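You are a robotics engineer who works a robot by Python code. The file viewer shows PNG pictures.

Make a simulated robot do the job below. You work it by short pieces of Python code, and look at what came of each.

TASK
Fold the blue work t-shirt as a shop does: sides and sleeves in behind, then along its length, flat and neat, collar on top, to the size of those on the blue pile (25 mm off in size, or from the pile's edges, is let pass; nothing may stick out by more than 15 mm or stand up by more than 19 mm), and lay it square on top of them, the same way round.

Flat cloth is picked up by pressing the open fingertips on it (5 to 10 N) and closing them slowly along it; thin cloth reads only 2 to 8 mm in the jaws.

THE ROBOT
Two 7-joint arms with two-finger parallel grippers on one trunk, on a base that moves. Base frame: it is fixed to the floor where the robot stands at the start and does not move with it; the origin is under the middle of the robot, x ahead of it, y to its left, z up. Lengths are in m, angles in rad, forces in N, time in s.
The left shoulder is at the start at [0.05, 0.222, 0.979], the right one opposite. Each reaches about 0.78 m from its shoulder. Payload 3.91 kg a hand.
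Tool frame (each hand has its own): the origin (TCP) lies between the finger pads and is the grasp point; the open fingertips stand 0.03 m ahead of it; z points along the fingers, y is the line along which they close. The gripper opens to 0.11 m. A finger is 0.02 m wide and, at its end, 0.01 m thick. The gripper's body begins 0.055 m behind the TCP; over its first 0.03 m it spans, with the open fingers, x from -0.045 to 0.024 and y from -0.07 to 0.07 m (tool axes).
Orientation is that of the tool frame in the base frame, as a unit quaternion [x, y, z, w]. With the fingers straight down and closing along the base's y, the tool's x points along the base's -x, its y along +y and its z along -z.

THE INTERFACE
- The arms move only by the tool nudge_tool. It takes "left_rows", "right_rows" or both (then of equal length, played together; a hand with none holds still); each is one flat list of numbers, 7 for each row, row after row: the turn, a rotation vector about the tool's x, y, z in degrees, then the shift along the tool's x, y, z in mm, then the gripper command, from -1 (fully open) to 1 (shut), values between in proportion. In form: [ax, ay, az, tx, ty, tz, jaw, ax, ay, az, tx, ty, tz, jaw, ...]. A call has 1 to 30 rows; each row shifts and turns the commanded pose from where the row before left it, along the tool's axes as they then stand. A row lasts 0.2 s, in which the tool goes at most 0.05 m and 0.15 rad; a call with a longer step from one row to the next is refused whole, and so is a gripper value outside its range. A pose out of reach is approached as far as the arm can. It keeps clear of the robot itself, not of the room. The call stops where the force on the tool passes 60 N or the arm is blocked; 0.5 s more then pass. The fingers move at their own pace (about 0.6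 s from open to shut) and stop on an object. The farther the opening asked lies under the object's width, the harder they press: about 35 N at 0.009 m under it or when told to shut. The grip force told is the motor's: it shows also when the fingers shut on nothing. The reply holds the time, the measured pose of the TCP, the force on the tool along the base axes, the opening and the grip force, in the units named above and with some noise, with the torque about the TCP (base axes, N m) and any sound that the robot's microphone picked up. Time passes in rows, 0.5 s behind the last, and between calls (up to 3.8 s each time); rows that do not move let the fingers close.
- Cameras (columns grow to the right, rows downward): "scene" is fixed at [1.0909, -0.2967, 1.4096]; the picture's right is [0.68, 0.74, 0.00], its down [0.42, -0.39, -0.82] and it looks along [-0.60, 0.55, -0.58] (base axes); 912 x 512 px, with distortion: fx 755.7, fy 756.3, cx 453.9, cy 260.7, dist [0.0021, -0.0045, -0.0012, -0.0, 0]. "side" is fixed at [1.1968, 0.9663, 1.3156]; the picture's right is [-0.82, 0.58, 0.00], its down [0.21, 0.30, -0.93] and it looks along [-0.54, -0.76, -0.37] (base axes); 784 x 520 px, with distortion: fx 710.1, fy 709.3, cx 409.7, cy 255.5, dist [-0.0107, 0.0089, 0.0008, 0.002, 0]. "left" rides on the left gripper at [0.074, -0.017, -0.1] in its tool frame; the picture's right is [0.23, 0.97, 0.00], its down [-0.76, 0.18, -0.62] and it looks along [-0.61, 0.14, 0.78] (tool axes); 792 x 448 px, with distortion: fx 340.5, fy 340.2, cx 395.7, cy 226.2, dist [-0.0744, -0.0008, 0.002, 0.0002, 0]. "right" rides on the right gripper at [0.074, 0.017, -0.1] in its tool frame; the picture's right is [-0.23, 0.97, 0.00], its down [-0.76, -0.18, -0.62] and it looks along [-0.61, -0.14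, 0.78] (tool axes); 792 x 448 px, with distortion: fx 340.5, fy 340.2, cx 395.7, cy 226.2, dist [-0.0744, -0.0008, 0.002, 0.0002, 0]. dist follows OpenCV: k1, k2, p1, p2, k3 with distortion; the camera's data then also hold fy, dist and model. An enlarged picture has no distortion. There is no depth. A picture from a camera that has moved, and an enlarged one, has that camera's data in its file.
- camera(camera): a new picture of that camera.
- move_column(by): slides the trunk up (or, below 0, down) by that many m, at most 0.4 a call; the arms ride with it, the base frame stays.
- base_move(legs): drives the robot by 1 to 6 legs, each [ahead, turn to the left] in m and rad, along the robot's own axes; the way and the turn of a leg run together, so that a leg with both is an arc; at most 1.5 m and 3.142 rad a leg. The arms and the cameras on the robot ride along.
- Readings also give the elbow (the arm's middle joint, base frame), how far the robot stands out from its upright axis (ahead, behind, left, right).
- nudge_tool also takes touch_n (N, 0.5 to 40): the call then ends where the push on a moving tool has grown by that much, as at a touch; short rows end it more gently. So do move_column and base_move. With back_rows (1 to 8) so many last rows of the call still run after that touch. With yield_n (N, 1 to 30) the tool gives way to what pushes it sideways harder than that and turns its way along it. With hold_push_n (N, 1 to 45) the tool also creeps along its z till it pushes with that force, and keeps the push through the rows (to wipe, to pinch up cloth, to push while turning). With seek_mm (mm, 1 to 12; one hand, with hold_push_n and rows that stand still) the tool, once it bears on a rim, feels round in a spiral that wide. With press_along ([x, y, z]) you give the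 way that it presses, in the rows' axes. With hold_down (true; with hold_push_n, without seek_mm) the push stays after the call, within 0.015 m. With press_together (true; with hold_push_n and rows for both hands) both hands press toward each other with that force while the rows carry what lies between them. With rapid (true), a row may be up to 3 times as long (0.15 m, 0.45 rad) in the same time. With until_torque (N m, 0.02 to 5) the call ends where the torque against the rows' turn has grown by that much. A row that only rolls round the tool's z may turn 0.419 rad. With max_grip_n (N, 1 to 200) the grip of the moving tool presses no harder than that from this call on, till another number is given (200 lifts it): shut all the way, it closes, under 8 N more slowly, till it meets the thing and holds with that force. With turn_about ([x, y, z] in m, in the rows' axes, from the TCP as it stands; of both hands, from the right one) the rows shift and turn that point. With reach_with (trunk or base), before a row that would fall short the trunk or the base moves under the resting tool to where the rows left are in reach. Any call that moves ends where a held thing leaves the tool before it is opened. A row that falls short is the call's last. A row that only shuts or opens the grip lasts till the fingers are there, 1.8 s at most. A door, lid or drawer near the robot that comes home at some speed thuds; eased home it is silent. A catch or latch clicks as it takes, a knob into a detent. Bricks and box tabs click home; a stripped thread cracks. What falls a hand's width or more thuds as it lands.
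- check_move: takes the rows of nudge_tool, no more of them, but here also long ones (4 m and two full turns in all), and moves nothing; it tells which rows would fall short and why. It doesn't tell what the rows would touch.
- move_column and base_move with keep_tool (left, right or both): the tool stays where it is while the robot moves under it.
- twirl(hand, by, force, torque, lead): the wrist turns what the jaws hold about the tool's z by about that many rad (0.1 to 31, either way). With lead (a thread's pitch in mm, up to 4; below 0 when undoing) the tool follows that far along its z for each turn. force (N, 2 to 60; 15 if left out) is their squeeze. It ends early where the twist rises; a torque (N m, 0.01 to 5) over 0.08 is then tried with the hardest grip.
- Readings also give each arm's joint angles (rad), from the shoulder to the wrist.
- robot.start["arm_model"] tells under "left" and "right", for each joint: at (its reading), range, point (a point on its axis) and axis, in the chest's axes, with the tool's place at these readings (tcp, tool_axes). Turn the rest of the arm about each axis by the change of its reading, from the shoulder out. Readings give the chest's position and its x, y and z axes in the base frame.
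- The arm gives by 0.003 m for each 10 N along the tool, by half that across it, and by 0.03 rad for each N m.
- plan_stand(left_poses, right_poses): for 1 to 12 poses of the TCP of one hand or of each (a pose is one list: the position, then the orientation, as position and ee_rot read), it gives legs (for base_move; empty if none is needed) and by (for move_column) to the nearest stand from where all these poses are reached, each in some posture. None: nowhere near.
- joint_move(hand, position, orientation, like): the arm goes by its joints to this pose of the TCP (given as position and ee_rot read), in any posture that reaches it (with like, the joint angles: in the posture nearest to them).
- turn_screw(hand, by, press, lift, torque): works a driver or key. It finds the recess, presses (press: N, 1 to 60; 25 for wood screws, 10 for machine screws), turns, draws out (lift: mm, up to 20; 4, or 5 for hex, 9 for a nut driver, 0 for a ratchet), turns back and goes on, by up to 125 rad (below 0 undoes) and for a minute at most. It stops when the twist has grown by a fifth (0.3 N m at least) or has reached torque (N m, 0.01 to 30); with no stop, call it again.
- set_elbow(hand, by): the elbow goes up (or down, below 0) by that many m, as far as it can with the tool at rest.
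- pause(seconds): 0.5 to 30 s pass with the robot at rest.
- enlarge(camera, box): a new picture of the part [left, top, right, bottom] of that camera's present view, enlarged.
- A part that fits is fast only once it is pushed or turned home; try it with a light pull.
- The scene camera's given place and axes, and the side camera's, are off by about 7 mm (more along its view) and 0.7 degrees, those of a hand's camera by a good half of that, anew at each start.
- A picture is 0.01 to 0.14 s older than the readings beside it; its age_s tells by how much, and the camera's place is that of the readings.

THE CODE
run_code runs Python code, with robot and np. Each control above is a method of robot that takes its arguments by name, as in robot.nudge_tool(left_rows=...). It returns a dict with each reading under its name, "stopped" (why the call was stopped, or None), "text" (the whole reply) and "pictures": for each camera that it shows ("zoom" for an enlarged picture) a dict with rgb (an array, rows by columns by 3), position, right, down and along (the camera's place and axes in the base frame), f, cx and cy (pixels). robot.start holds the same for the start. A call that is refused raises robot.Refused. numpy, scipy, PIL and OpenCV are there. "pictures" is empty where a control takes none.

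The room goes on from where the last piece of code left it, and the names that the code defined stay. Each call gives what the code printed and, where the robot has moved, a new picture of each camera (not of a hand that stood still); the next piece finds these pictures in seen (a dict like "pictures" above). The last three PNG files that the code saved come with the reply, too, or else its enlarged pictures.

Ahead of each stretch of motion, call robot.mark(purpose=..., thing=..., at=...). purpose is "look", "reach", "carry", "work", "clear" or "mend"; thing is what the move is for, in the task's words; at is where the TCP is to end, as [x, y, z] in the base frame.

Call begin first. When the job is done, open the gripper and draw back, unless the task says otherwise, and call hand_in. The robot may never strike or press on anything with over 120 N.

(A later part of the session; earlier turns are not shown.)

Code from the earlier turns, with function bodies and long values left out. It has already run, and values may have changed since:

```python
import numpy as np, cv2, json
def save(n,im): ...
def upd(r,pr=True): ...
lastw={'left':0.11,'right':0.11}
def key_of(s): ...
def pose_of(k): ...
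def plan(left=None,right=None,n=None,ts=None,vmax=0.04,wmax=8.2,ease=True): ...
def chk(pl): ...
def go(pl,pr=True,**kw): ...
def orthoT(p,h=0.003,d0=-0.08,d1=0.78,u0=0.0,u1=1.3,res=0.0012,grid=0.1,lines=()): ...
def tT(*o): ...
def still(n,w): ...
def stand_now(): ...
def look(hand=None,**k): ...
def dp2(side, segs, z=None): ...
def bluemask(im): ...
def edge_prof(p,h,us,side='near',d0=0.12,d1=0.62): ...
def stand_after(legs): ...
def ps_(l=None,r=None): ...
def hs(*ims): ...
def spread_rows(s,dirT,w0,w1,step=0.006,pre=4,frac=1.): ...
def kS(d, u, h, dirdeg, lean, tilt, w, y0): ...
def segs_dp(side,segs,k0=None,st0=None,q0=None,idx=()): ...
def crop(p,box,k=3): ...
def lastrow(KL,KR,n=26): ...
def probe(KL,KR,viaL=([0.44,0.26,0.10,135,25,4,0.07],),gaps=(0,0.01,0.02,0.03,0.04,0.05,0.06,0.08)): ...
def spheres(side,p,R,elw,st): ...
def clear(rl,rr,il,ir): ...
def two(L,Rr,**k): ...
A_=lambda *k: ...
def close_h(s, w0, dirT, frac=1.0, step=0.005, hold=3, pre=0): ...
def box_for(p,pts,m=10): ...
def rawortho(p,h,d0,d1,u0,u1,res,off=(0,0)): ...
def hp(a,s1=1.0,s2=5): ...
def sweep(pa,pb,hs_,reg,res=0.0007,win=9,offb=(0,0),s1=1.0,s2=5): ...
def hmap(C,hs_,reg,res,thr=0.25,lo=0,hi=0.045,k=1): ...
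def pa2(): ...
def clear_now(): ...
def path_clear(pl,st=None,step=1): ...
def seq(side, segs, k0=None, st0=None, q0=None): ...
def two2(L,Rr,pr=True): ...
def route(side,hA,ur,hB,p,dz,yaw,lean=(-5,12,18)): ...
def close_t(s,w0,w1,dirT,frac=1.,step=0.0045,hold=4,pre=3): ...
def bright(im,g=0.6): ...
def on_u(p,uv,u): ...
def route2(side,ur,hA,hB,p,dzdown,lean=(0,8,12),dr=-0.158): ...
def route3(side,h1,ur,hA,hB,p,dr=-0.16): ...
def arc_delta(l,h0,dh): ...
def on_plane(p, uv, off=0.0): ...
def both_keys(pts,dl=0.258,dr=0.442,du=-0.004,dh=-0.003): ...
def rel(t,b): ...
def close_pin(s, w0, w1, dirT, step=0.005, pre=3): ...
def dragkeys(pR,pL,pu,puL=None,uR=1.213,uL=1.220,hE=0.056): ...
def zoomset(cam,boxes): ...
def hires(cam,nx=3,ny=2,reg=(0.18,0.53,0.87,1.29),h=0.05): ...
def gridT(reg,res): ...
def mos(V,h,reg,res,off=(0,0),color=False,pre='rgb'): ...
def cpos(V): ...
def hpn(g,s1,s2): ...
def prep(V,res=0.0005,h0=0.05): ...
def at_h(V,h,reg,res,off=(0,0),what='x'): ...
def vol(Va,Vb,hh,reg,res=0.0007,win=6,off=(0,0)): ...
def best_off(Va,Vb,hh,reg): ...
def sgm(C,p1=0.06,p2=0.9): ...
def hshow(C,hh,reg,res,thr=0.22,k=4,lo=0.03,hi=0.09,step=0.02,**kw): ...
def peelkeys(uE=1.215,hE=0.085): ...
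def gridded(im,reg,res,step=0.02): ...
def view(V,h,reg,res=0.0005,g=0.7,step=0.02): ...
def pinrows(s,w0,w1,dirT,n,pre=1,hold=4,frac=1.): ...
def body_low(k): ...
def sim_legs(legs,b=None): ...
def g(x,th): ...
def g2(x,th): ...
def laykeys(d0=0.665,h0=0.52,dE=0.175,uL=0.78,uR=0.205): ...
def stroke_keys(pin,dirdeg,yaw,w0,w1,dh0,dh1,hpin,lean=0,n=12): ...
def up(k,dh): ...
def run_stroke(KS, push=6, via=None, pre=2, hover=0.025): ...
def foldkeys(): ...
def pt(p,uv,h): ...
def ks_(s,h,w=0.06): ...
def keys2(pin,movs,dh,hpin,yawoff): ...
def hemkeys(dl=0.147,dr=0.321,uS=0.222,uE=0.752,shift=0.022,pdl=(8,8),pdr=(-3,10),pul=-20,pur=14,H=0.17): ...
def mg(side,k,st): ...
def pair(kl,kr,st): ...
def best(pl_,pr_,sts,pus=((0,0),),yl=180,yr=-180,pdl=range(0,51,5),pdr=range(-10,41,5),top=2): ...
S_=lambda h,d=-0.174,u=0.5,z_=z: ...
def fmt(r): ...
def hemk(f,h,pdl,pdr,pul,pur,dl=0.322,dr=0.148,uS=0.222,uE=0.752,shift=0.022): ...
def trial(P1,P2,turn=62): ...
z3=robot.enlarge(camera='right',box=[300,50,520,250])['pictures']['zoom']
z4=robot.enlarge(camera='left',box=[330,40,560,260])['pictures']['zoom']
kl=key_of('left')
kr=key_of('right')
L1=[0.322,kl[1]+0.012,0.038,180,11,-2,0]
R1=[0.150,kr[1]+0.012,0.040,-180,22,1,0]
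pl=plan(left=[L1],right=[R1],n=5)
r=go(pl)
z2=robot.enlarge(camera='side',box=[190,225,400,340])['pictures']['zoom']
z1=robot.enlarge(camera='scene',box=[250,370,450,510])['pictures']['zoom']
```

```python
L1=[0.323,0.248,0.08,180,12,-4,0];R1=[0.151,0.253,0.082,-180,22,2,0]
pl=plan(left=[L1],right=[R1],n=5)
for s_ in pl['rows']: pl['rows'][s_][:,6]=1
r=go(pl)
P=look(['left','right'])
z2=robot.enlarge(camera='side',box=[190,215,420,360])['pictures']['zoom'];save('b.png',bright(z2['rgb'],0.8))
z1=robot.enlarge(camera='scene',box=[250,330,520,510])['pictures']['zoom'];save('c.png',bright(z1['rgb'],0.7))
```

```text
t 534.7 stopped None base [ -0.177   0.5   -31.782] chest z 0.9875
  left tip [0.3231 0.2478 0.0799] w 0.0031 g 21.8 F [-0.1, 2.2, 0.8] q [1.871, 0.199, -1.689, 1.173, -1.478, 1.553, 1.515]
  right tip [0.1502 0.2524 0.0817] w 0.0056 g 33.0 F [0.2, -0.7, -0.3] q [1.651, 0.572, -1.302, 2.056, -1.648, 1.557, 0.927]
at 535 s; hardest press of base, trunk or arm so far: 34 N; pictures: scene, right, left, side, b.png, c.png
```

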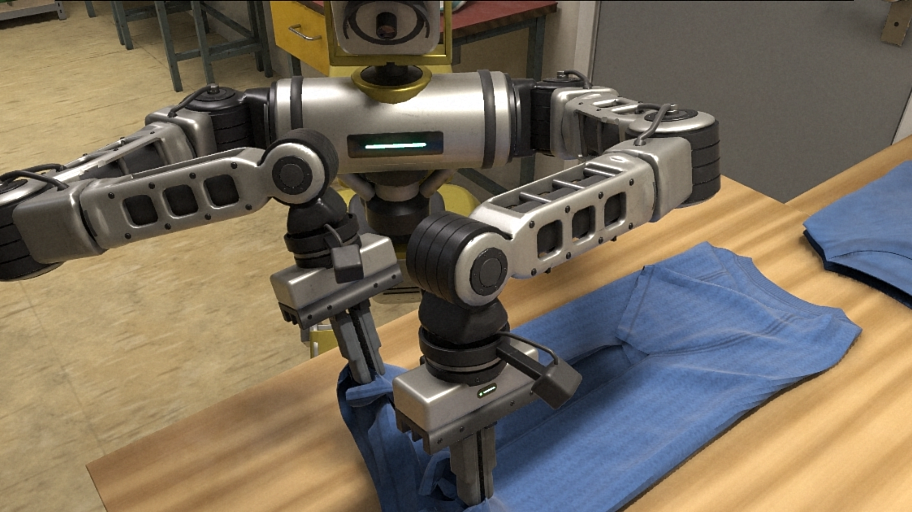

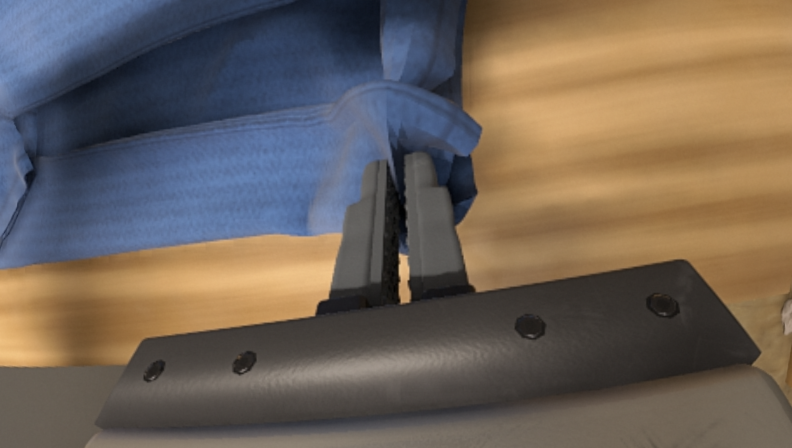

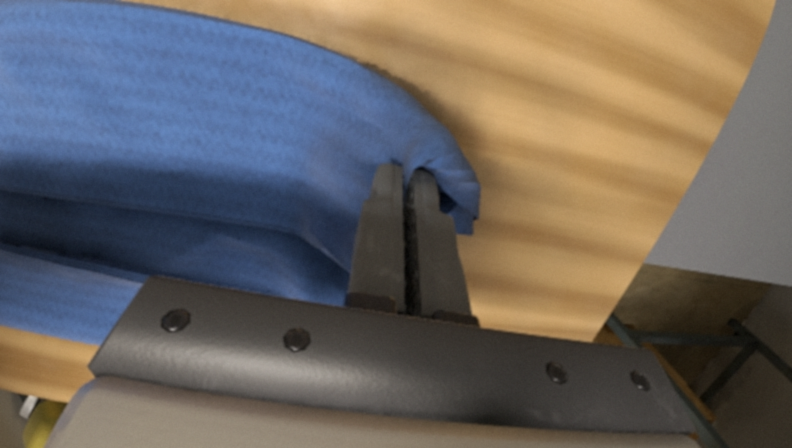

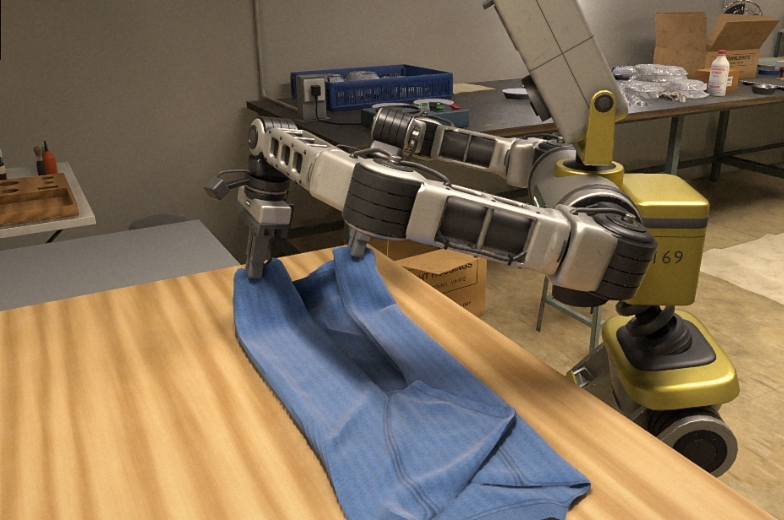

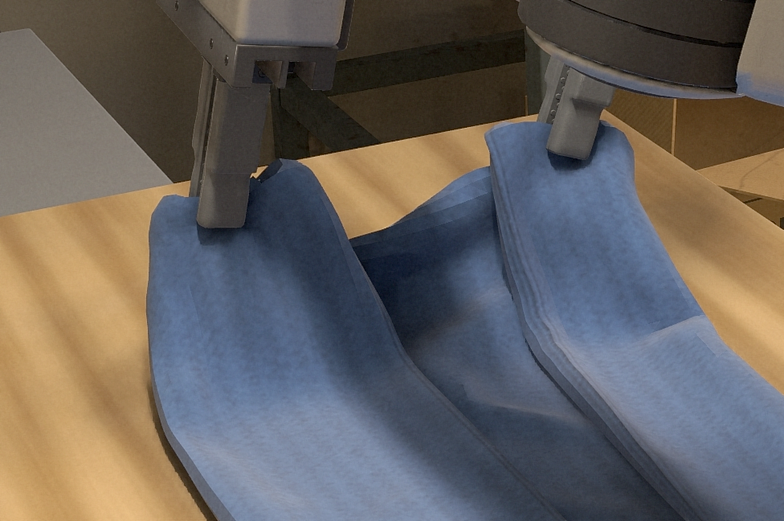

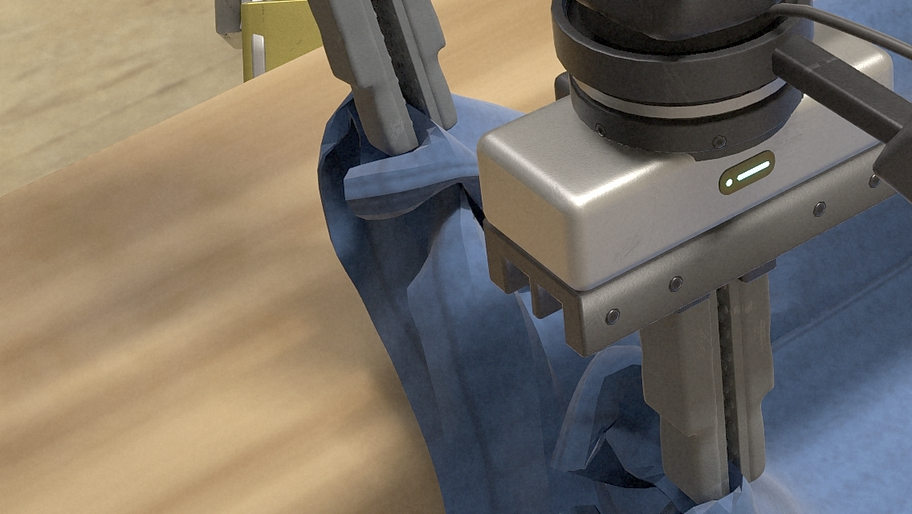

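```python
def hemk(f,h,pdl,pdr,pul,pur,dl=0.322,dr=0.150,uS=0.214,uE=0.742,shift=0.020):
    u=uS+(uE-uS)*f;return [dl+shift*f,u,h,180,pdl,pul,0],[dr+shift*f,u+0.004,h,-180,pdr,pur,0]
K1=[hemk(0.2,0.15,15,22,-8,4),hemk(0.36,0.195,19,23,-12,6),hemk(0.51,0.205,22,24,-15,8)]
pl=plan(left=[k[0] for k in K1],right=[k[1] for k in K1],vmax=0.025)
for s_ in pl['rows']: pl['rows'][s_][:,6]=1
t=chk(pl);o=path_clear(pl);print(o);assert 'every row' in t and o[-1][0]>0.02
r=go(pl)
a,b=two2([('keep',(0,26)),('keep',(0,26)),('arm',[hemk(0.82,0.125,18,20,-24,0)[0]]),('arm',[hemk(1,0.02,15,18,-28,-5)[0]])],[('keep',(0,26)),('keep',(0,26)),('arm',[hemk(0.82,0.125,18,20,-24,0)[1]]),('arm',[hemk(1,0.02,15,18,-28,-5)[1]])])
if a['ok'] and b['ok'] and not r['stopped']:
    r=robot.base_move(legs=[[0,float(np.radians(52))]],keep_tool='both');upd(r);print(clear_now())
P=look(['left','right'])
```

```text
check 16 every row is in reach
('margins', 0.46, 0.38, 'D', np.float64(0.504), np.float64(0.425), [0.04, 0.039, 0.039, 0.038, 0.037, 0.036, 0.036, 0.035, 0.035, 0.036, 0.036, 0.037, 0.037, 0.038, 0.038, 0.039], (0.035, 'wrist-cam'))
t 538.6 stopped None base [ -0.177   0.5   -31.782] chest z 0.9867
  left tip [0.3318 0.4835 0.2049] w 0.0031 g 22.0 F [-0.7, 1.5, -0.8] q [2.178, 1.044, -1.538, 1.941, -1.44, 1.672, 1.463]
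  right tip [0.1607 0.4867 0.2055] w 0.0056 g 33.0 F [-1.6, 0.8, 0.9] q [2.005, -0.112, -1.168, 1.66, -1.473, 1.613, 1.319]
   L 0.21 [0.45 0.67j6] [0.54 0.21j2] [0.50 0.70j2] [0.51 0.86j2]
   R 0.18 [0.36 0.55j4] [0.29 0.27j4] [0.40 0.29j6] [0.48 0.18j2]
   clr 0.04wrist-cam 0.04wrist-cam 0.047body-cam 0.035fore-wrist
t 546.7 stopped None base [-0.18   0.5   20.873] chest z 0.9881
  left tip [0.3321 0.4891 0.2037] w 0.0031 g 22.4 F [-0.4, 1.1, -0.5] q [2.019, -0.202, -1.428, 0.967, -1.363, 1.4, 0.888]
  right tip [0.1611 0.4912 0.2059] w 0.0056 g 32.4 F [0.9, 1.0, 0.0] q [2.061, 0.682, -1.117, 2.243, -1.225, 1.934, 1.983]
[(0.037, 'wrist-cam'), (0.044, 'flange-cam'), (0.05, 'fore-cam'), (0.052, 'body-cam'), (0.063, 'fore-body')]
at 547 s; hardest press of base, trunk or arm so far: 34 N; pictures: scene, right, left, side
```

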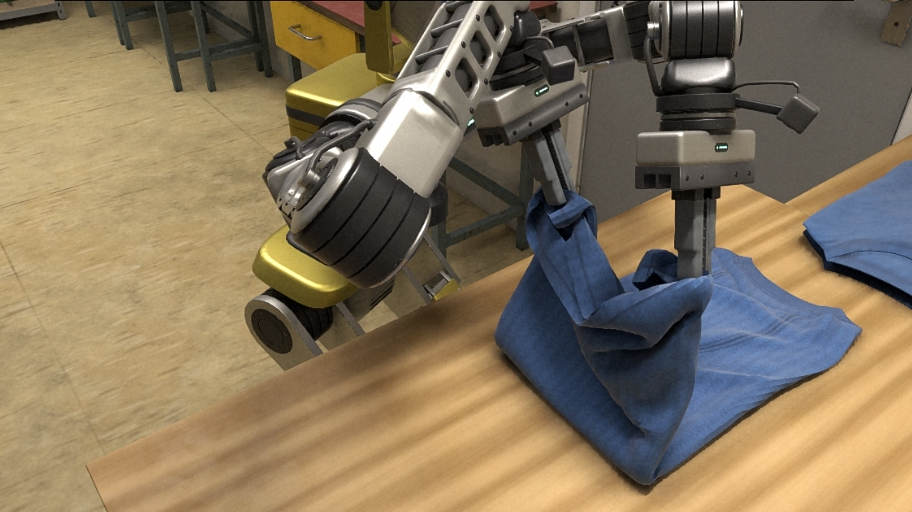

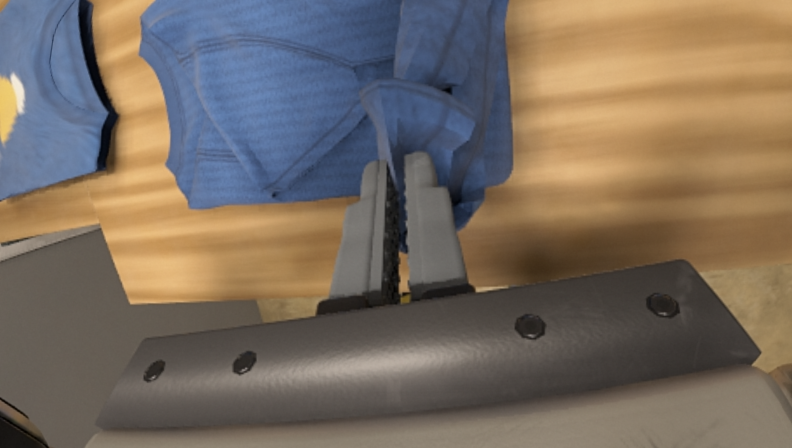

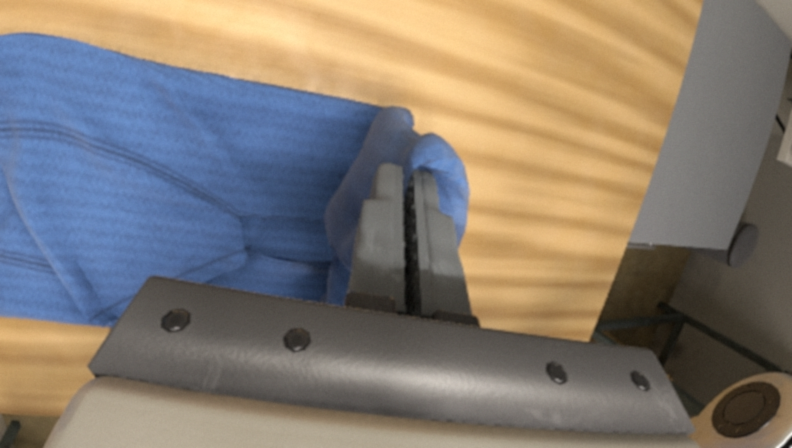

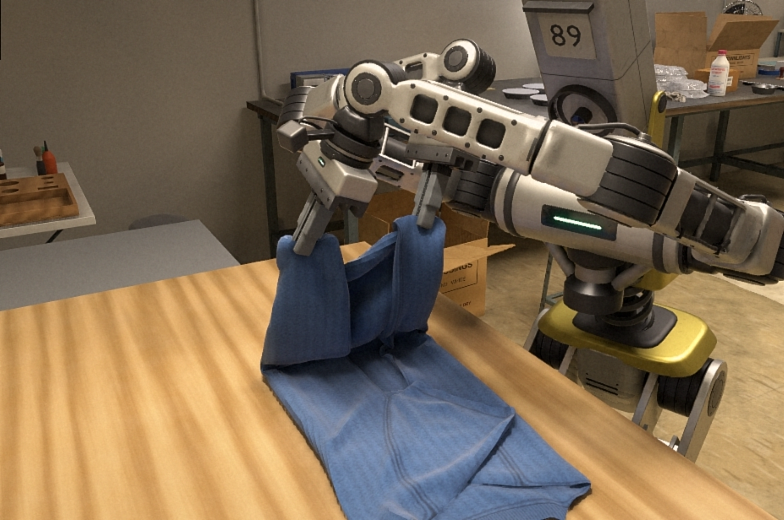

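```python
K2=[hemk(0.68,0.185,20,22,-20,4),hemk(0.87,0.11,18,20,-25,-1),hemk(0.995,0.03,15,18,-28,-5)]
pl=plan(left=[k[0] for k in K2],right=[k[1] for k in K2],vmax=0.03)
for s_ in pl['rows']: pl['rows'][s_][:,6]=1
t=chk(pl);o=path_clear(pl);print(o);assert 'every row' in t and o[-1][0]>0.02
r=go(pl);print(clear_now())
P=look(['left','right'])
z1=robot.enlarge(camera='scene',box=[480,215,880,500])['pictures']['zoom'];save('c.png',bright(z1['rgb'],0.8))
z2=robot.enlarge(camera='side',box=[250,310,620,520])['pictures']['zoom'];save('b.png',bright(z2['rgb'],0.8))
```

```text
check 18 every row is in reach
('margins', 0.33, 0.2, 'D', np.float64(0.538), np.float64(0.481), [0.038, 0.039, 0.04, 0.042, 0.043, 0.044, 0.045, 0.046, 0.047, 0.048, 0.048, 0.047, 0.047, 0.047, 0.045, 0.04, 0.036, 0.033], (0.033, 'fore-wrist'))
t 550.8 stopped None base [-0.18   0.5   20.873] chest z 0.9885
  left tip [0.3415 0.7391 0.0297] w 0.0031 g 21.1 F [-0.8, 1.1, 0.7] q [1.539, 0.429, -1.408, 1.171, -1.288, 1.279, 0.335]
  right tip [0.1696 0.7437 0.0297] w 0.0056 g 32.7 F [-1.1, -0.8, -0.2] q [1.89, -0.209, -1.728, 1.377, -1.489, 1.604, 1.915]
[(0.04, 'fore-body'), (0.04, 'fore-wrist'), (0.043, 'fore-flange'), (0.047, 'body-cam'), (0.052, 'flange-cam')]
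at 551 s; hardest press of base, trunk or arm so far: 34 N; pictures: scene, right, left, side, c.png, b.png
```

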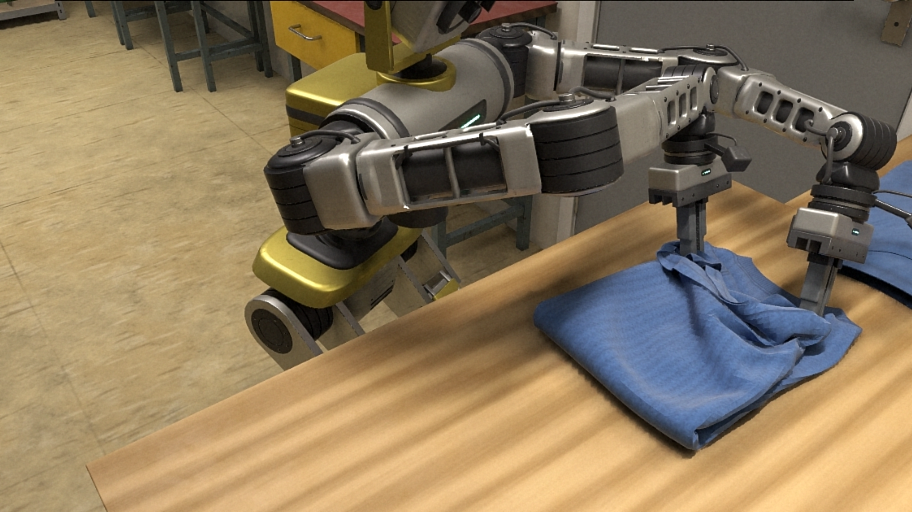

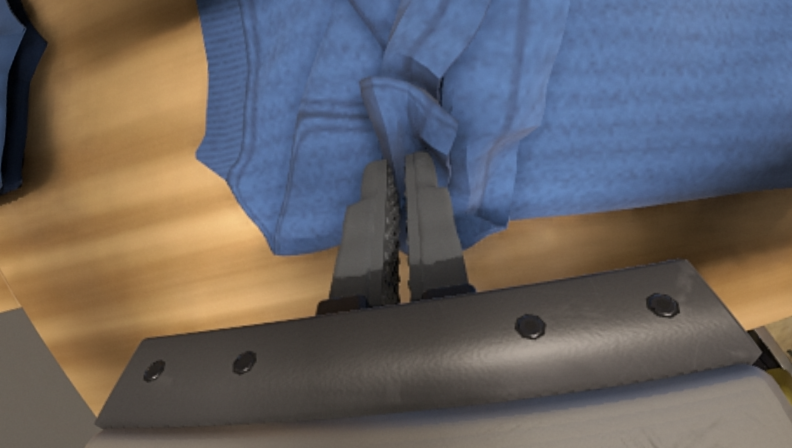

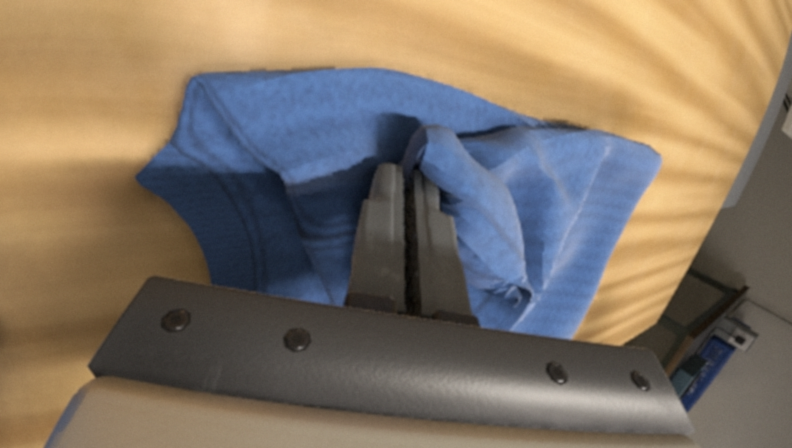

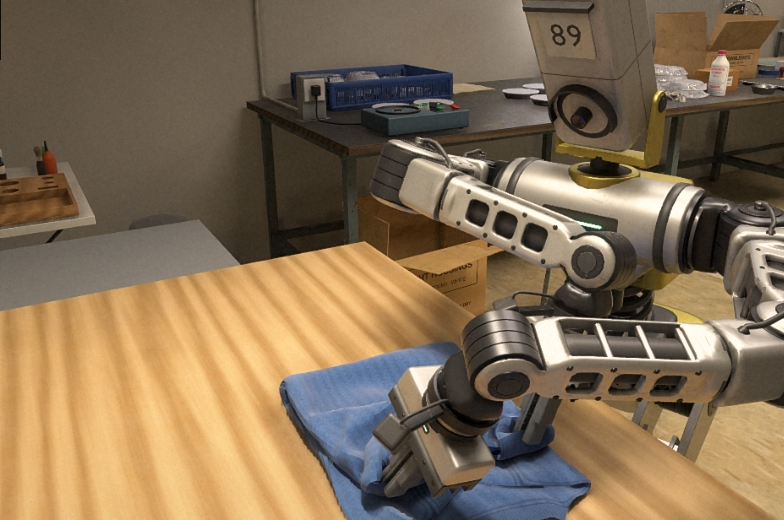

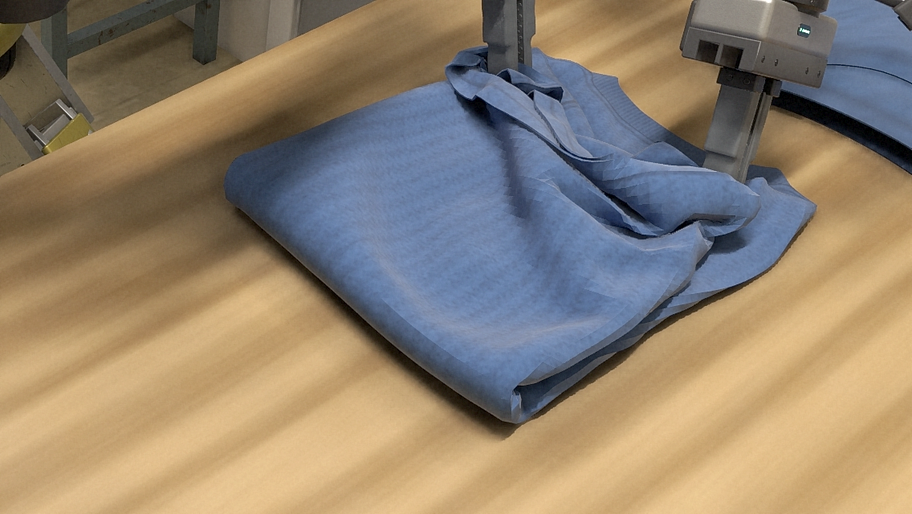

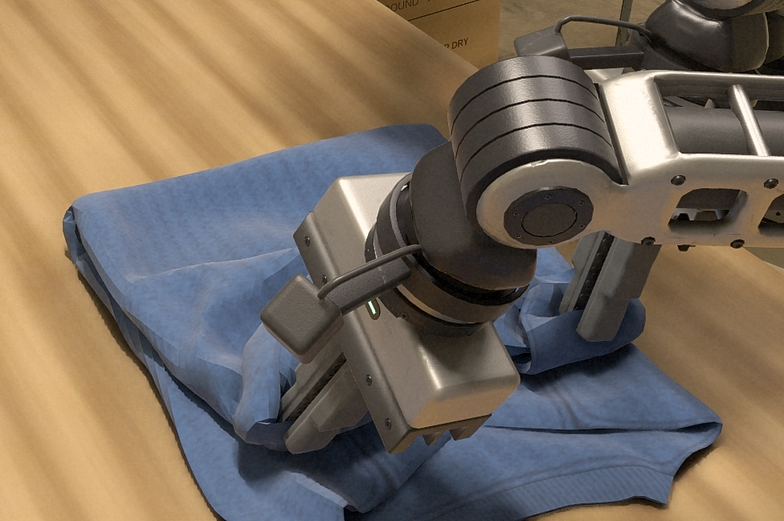

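```python
reg=(0.06,0.44,0.42,0.88)
save('a.png',gridded(bright(orthoT(z1,0.012,*reg,res=0.0005,grid=0),0.8),reg,0.0005,0.02))
save('b.png',hs(*[gridded(bright(orthoT(P[c],0.015,*reg,res=0.0007,grid=0),0.8),reg,0.0007,0.02) for c in ['right','left']]))
z5=robot.enlarge(camera='scene',box=[650,230,850,370])['pictures']['zoom'];save('c.png',bright(z5['rgb'],0.75))
```

```text
at 551 s; hardest press of base, trunk or arm so far: 34 N; pictures: a.png, b.png, c.png
```

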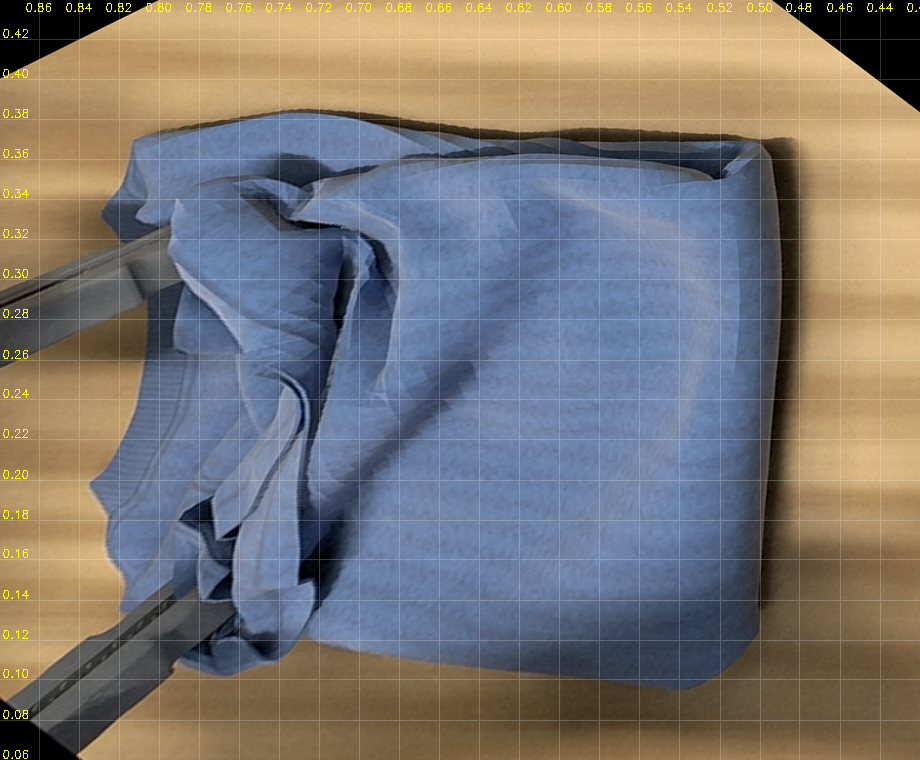

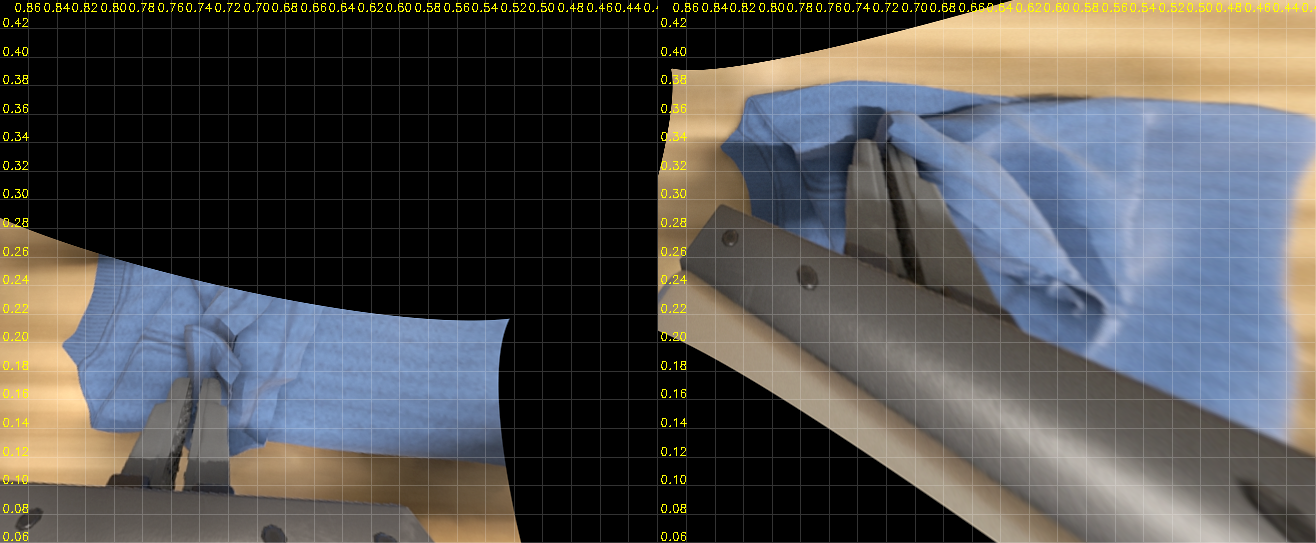

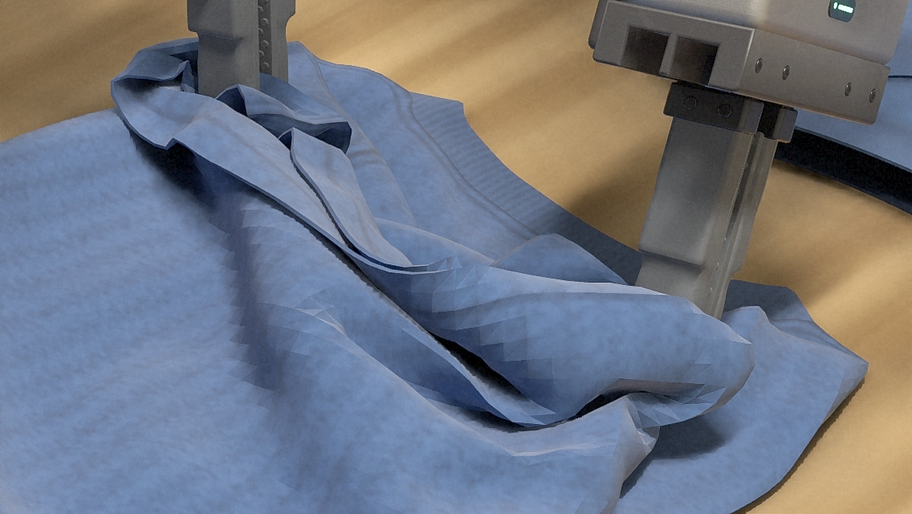

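```python
kl=key_of('left')
KK=[[0.346,0.748,0.026,180,13,-34,0.0],[0.352,0.765,0.022,180,10,-36,0.022],[0.358,0.81,0.026,180,8,-32,0.026],[0.36,0.83,0.075,180,8,-25,0.03]]
pl=plan(left=KK,ts=[0,0.18,0.42,0.75,1],n=13)
t=chk(pl);o=path_clear(pl);print(o);print([body_low(k) for k in KK]);assert 'every row' in t and o[-1][0]>0.02
robot.mark(purpose='clear',thing='far hem corner of the blue t-shirt',at=[float(x) for x in pose_of(KK[-1])[0]])
r=go(pl)
P=look(['left','right'])
z5=robot.enlarge(camera='scene',box=[650,230,870,385])['pictures']['zoom'];save('c.png',bright(z5['rgb'],0.75))
z2=robot.enlarge(camera='side',box=[290,350,570,520])['pictures']['zoom'];save('b.png',bright(z2['rgb'],0.75))
```

```text
check 13 every row is in reach
('margins', 0.43, 0.2, 'D', np.float64(0.584), np.float64(0.48), [0.039, 0.043, 0.044, 0.039, 0.037, 0.035, 0.03, 0.024, 0.015, 0.01, 0.004, -0.003, -0.009], (-0.009, 'upper-wrist'))
[array([0.289, 0.85 , 0.046]), array([0.298, 0.869, 0.041]), array([0.305, 0.913, 0.054]), array([0.306, 0.928, 0.116])]
Traceback (most recent call last):
  File "code260", line 4, in <module>
    t=chk(pl);o=path_clear(pl);print(o);print([body_low(k) for k in KK]);assert 'every row' in t and o[-1][0]>0.02
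                                                                                ^^^^^^^^^^^^^^^^^^^^^^^^^^^^^^^^^^
AssertionError
at 551 s; hardest press of base, trunk or arm so far: 34 N; pictures: scene, side
```

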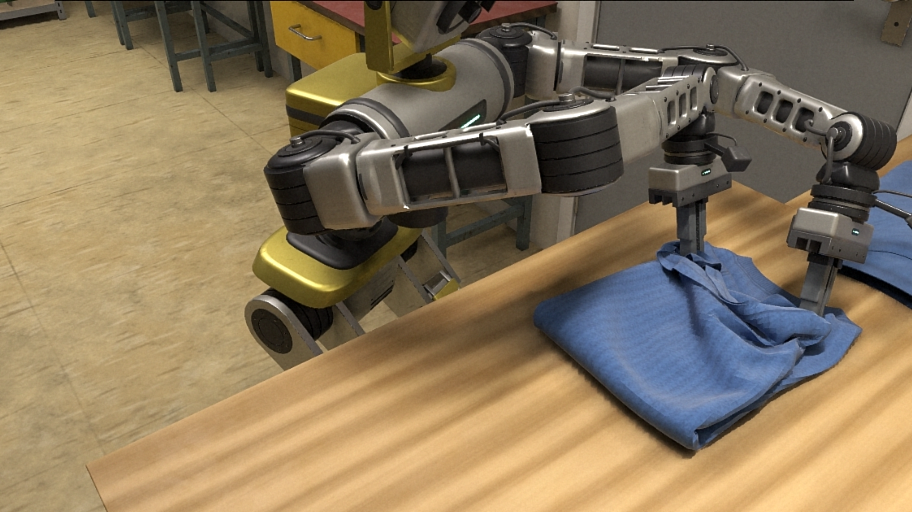

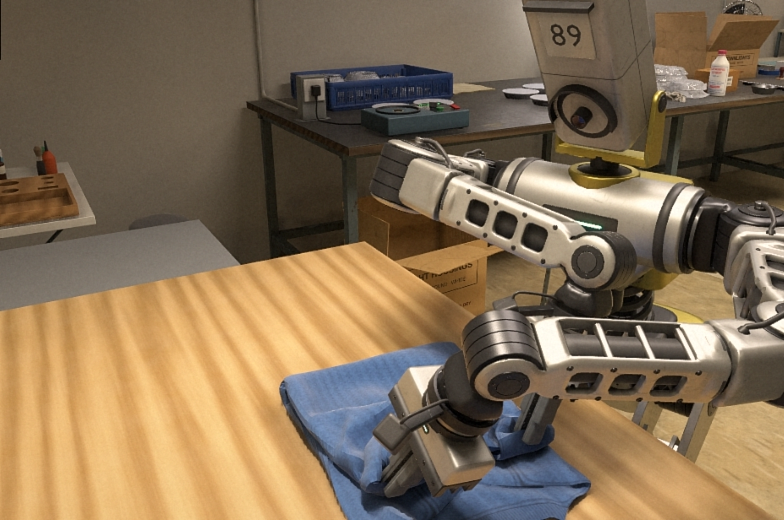

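```python
KK=[[0.346,0.748,0.026,180,17,-29,0.0],[0.350,0.762,0.021,180,19,-29,0.022],[0.354,0.803,0.024,180,22,-27,0.026],[0.356,0.815,0.075,180,24,-24,0.03]]
pl=plan(left=KK,ts=[0,0.18,0.42,0.75,1],n=13)
t=chk(pl);o=path_clear(pl);print(o);print([body_low(k) for k in KK]);assert 'every row' in t and o[-1][0]>0.02
robot.mark(purpose='clear',thing='far hem corner of the blue t-shirt',at=[float(x) for x in pose_of(KK[-1])[0]])
r=go(pl)
P=look(['left','right'])
z5=robot.enlarge(camera='scene',box=[650,230,870,385])['pictures']['zoom'];save('c.png',bright(z5['rgb'],0.75))
z2=robot.enlarge(camera='side',box=[290,350,570,520])['pictures']['zoom'];save('b.png',bright(z2['rgb'],0.75))
```

```text
check 13 every row is in reach
('margins', 0.86, 0.2, 'D', np.float64(0.518), np.float64(0.48), [0.036, 0.039, 0.042, 0.045, 0.048, 0.052, 0.059, 0.065, 0.069, 0.07, 0.068, 0.065, 0.063], (0.036, 'fore-wrist'))
[array([0.284, 0.847, 0.051]), array([0.287, 0.86 , 0.044]), array([0.288, 0.899, 0.047]), array([0.287, 0.909, 0.1  ])]
t 554.1 stopped None base [-0.18   0.5   20.873] chest z 0.9885
  left tip [0.3554 0.8154 0.0758] w 0.0288 g 0.1 F [-1.2, 2.0, 0.8] q [1.6, 0.541, -1.365, 1.148, -1.333, 1.272, 0.229]
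  right tip [0.1697 0.7435 0.0299] w 0.0056 g 33.1 F [-1.6, -0.7, -0.5] q [1.89, -0.208, -1.728, 1.379, -1.489, 1.604, 1.915]
at 554 s; hardest press of base, trunk or arm so far: 34 N; pictures: scene, left, side, c.png, b.png
```

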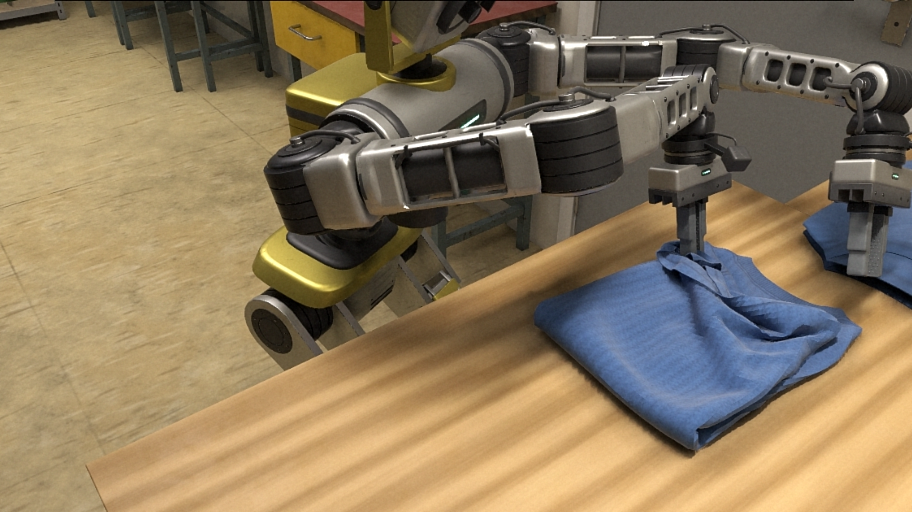

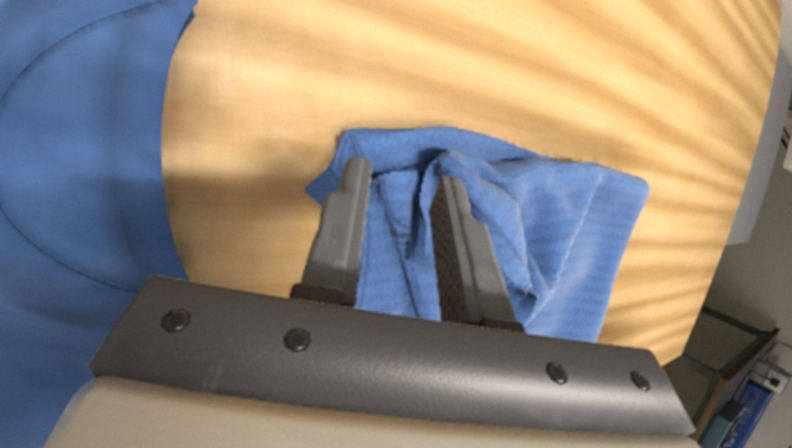

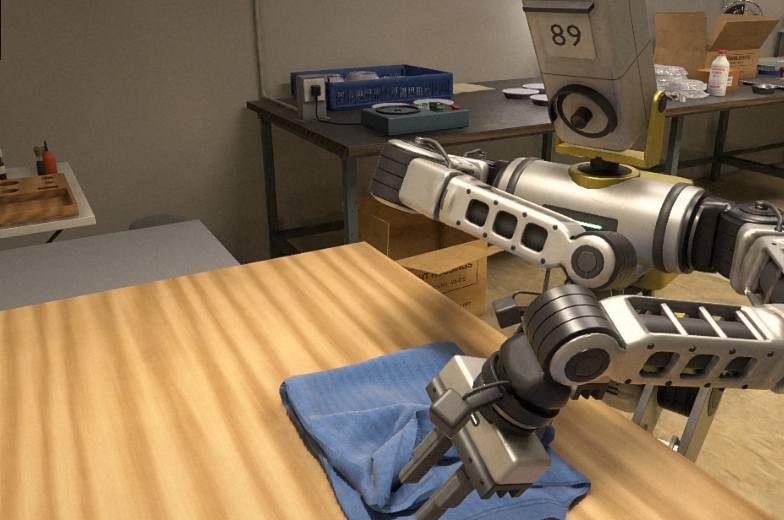

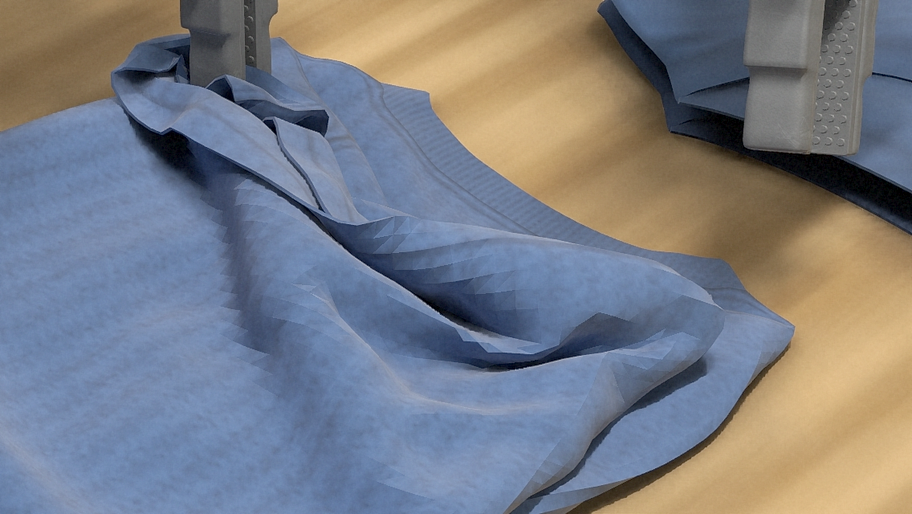

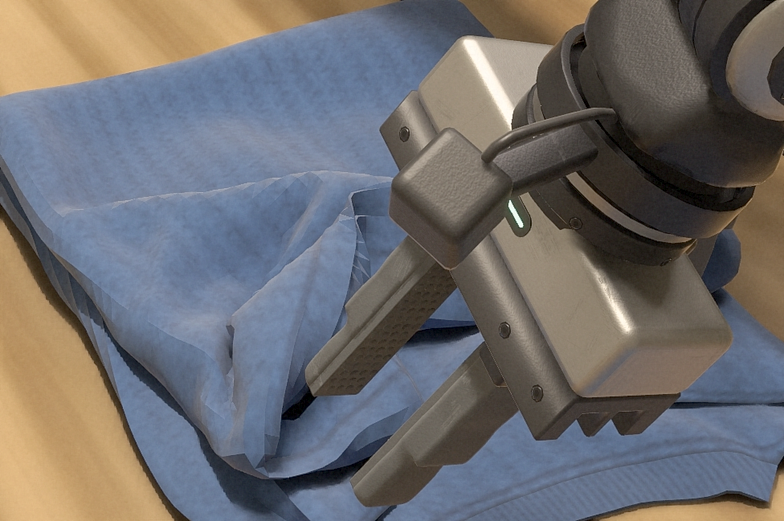

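```python
z4=robot.enlarge(camera='left',box=[330,115,660,345])['pictures']['zoom'];save('a.png',bright(z4['rgb'],0.8))
z3=robot.enlarge(camera='right',box=[260,0,660,270])['pictures']['zoom'];save('b.png',bright(z3['rgb'],0.8))
z6=robot.enlarge(camera='scene',box=[715,280,850,375])['pictures']['zoom'];save('c.png',bright(z6['rgb'],0.7))
```

```text
at 554 s; hardest press of base, trunk or arm so far: 34 N; pictures: a.png, b.png, c.png
```

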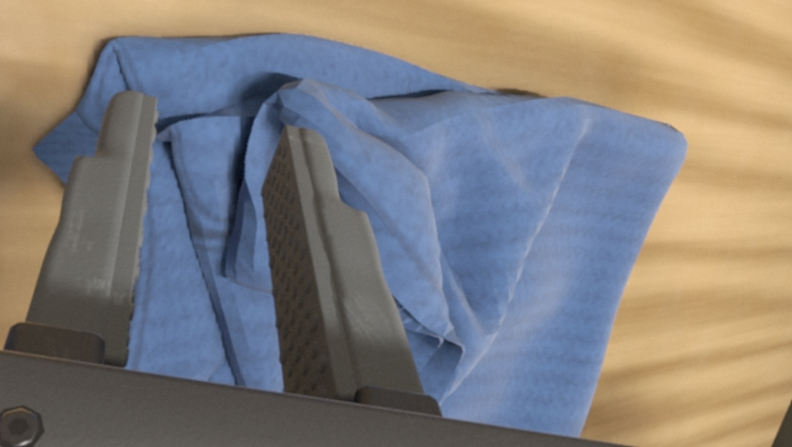

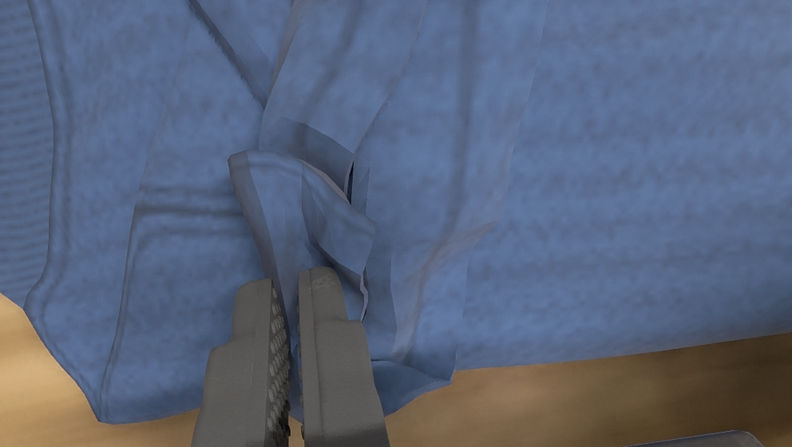

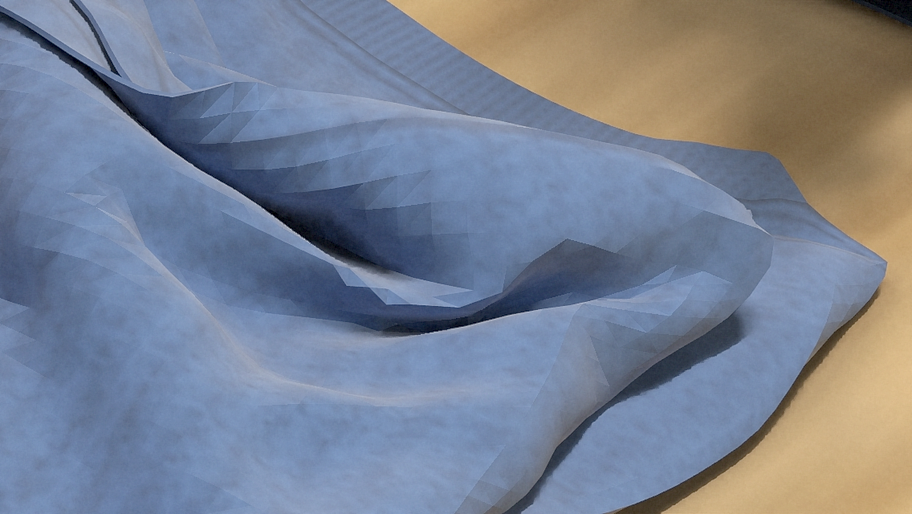

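```python
z2=robot.enlarge(camera='side',box=[345,385,455,515])['pictures']['zoom'];save('b.png',bright(z2['rgb'],0.65))
z2o=robot.enlarge(camera='side',box=[290,350,570,520])['pictures']['zoom']
print('kink',tT((z6,(172,97)),(z4,(462,347)),(z2o,(352,195))))
print('kink2',tT((z6,(237,83)),(z4,(441,343)),(z2o,(352,215))))
print('apex',tT((z6,(752,215)),(z4,(297,82)),(z2o,(265,470))))
print('peak',tT((z6,(568,240)),(z4,(428,178)),(z2o,(232,322))))
print('flap corner',tT((z4,(224,277)),(z2o,(425,425))))
z7=robot.enlarge(camera='left',box=[400,140,570,325])['pictures']['zoom'];save('a.png',bright(z7['rgb'],0.9))
```

```text
kink (array([0.2705, 0.6754, 0.0599]), [0.0025, 0.0022, 0.0036])
kink2 (array([0.2764, 0.6895, 0.0609]), [0.0024, 0.002, 0.0043])
apex (array([0.3619, 0.7679, 0.0375]), [0.0065, 0.0078, 0.0079])
peak (array([0.3425, 0.7117, 0.0517]), [0.0007, 0.0055, 0.0054])
flap corner (array([0.2861, 0.757 , 0.0068]), [0.0006, 0.0006])
at 554 s; hardest press of base, trunk or arm so far: 34 N; pictures: b.png, a.png
```

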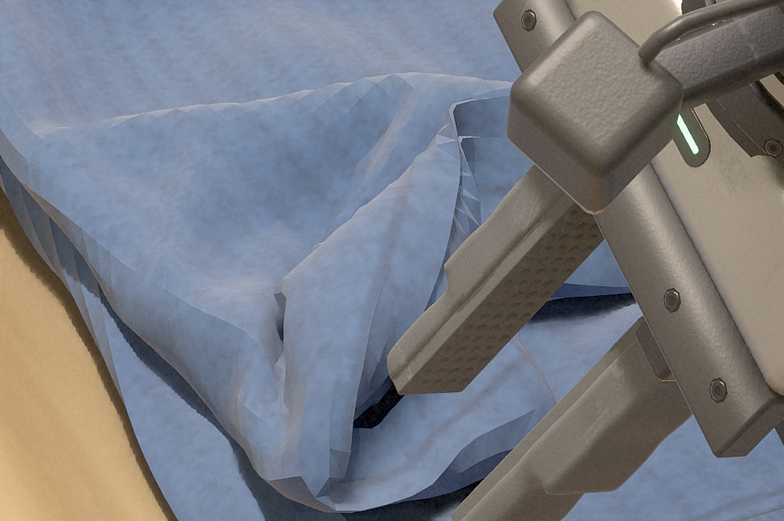

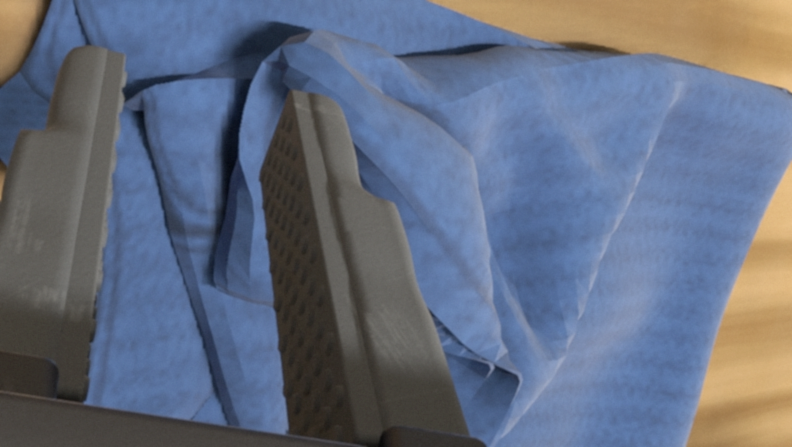

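```python
KK=[[0.168,0.752,0.024,-180,18,-3,0.0],[0.166,0.766,0.019,-180,18,1,0.022],[0.164,0.808,0.02,-180,18,10,0.026],[0.16,0.815,0.07,-180,18,16,0.03]]
pl=plan(right=KK,ts=[0,0.18,0.42,0.75,1],n=13)
t=chk(pl);o=path_clear(pl);print(o);assert 'every row' in t and o[-1][0]>0.02
robot.mark(purpose='clear',thing='near hem corner of the blue t-shirt',at=[float(x) for x in pose_of(KK[-1])[0]])
r=go(pl)
P=look(['left','right'])
z5=robot.enlarge(camera='scene',box=[630,220,870,385])['pictures']['zoom'];save('c.png',bright(z5['rgb'],0.75))
z3=robot.enlarge(camera='right',box=[300,0,792,330])['pictures']['zoom'];save('b.png',bright(z3['rgb'],0.8))
```

```text
check 13 every row is in reach
('margins', 0.87, 0.17, 'D', np.float64(0.517), np.float64(0.486), [0.062, 0.061, 0.061, 0.061, 0.061, 0.06, 0.056, 0.052, 0.051, 0.052, 0.054, 0.05, 0.044], (0.044, 'fore-body'))
t 557.2 stopped None base [-0.18   0.5   20.873] chest z 0.9885
  left tip [0.3561 0.8151 0.0756] w 0.0288 g 0.0 F [-1.8, 2.2, -0.2] q [1.599, 0.539, -1.363, 1.145, -1.332, 1.272, 0.223]
  right tip [0.1599 0.8154 0.0695] w 0.0291 g 0.0 F [-0.2, 0.0, -1.8] q [1.909, -0.197, -1.634, 1.391, -1.621, 1.374, 1.99]
at 557 s; hardest press of base, trunk or arm so far: 34 N; pictures: scene, right, side, c.png, b.png
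```

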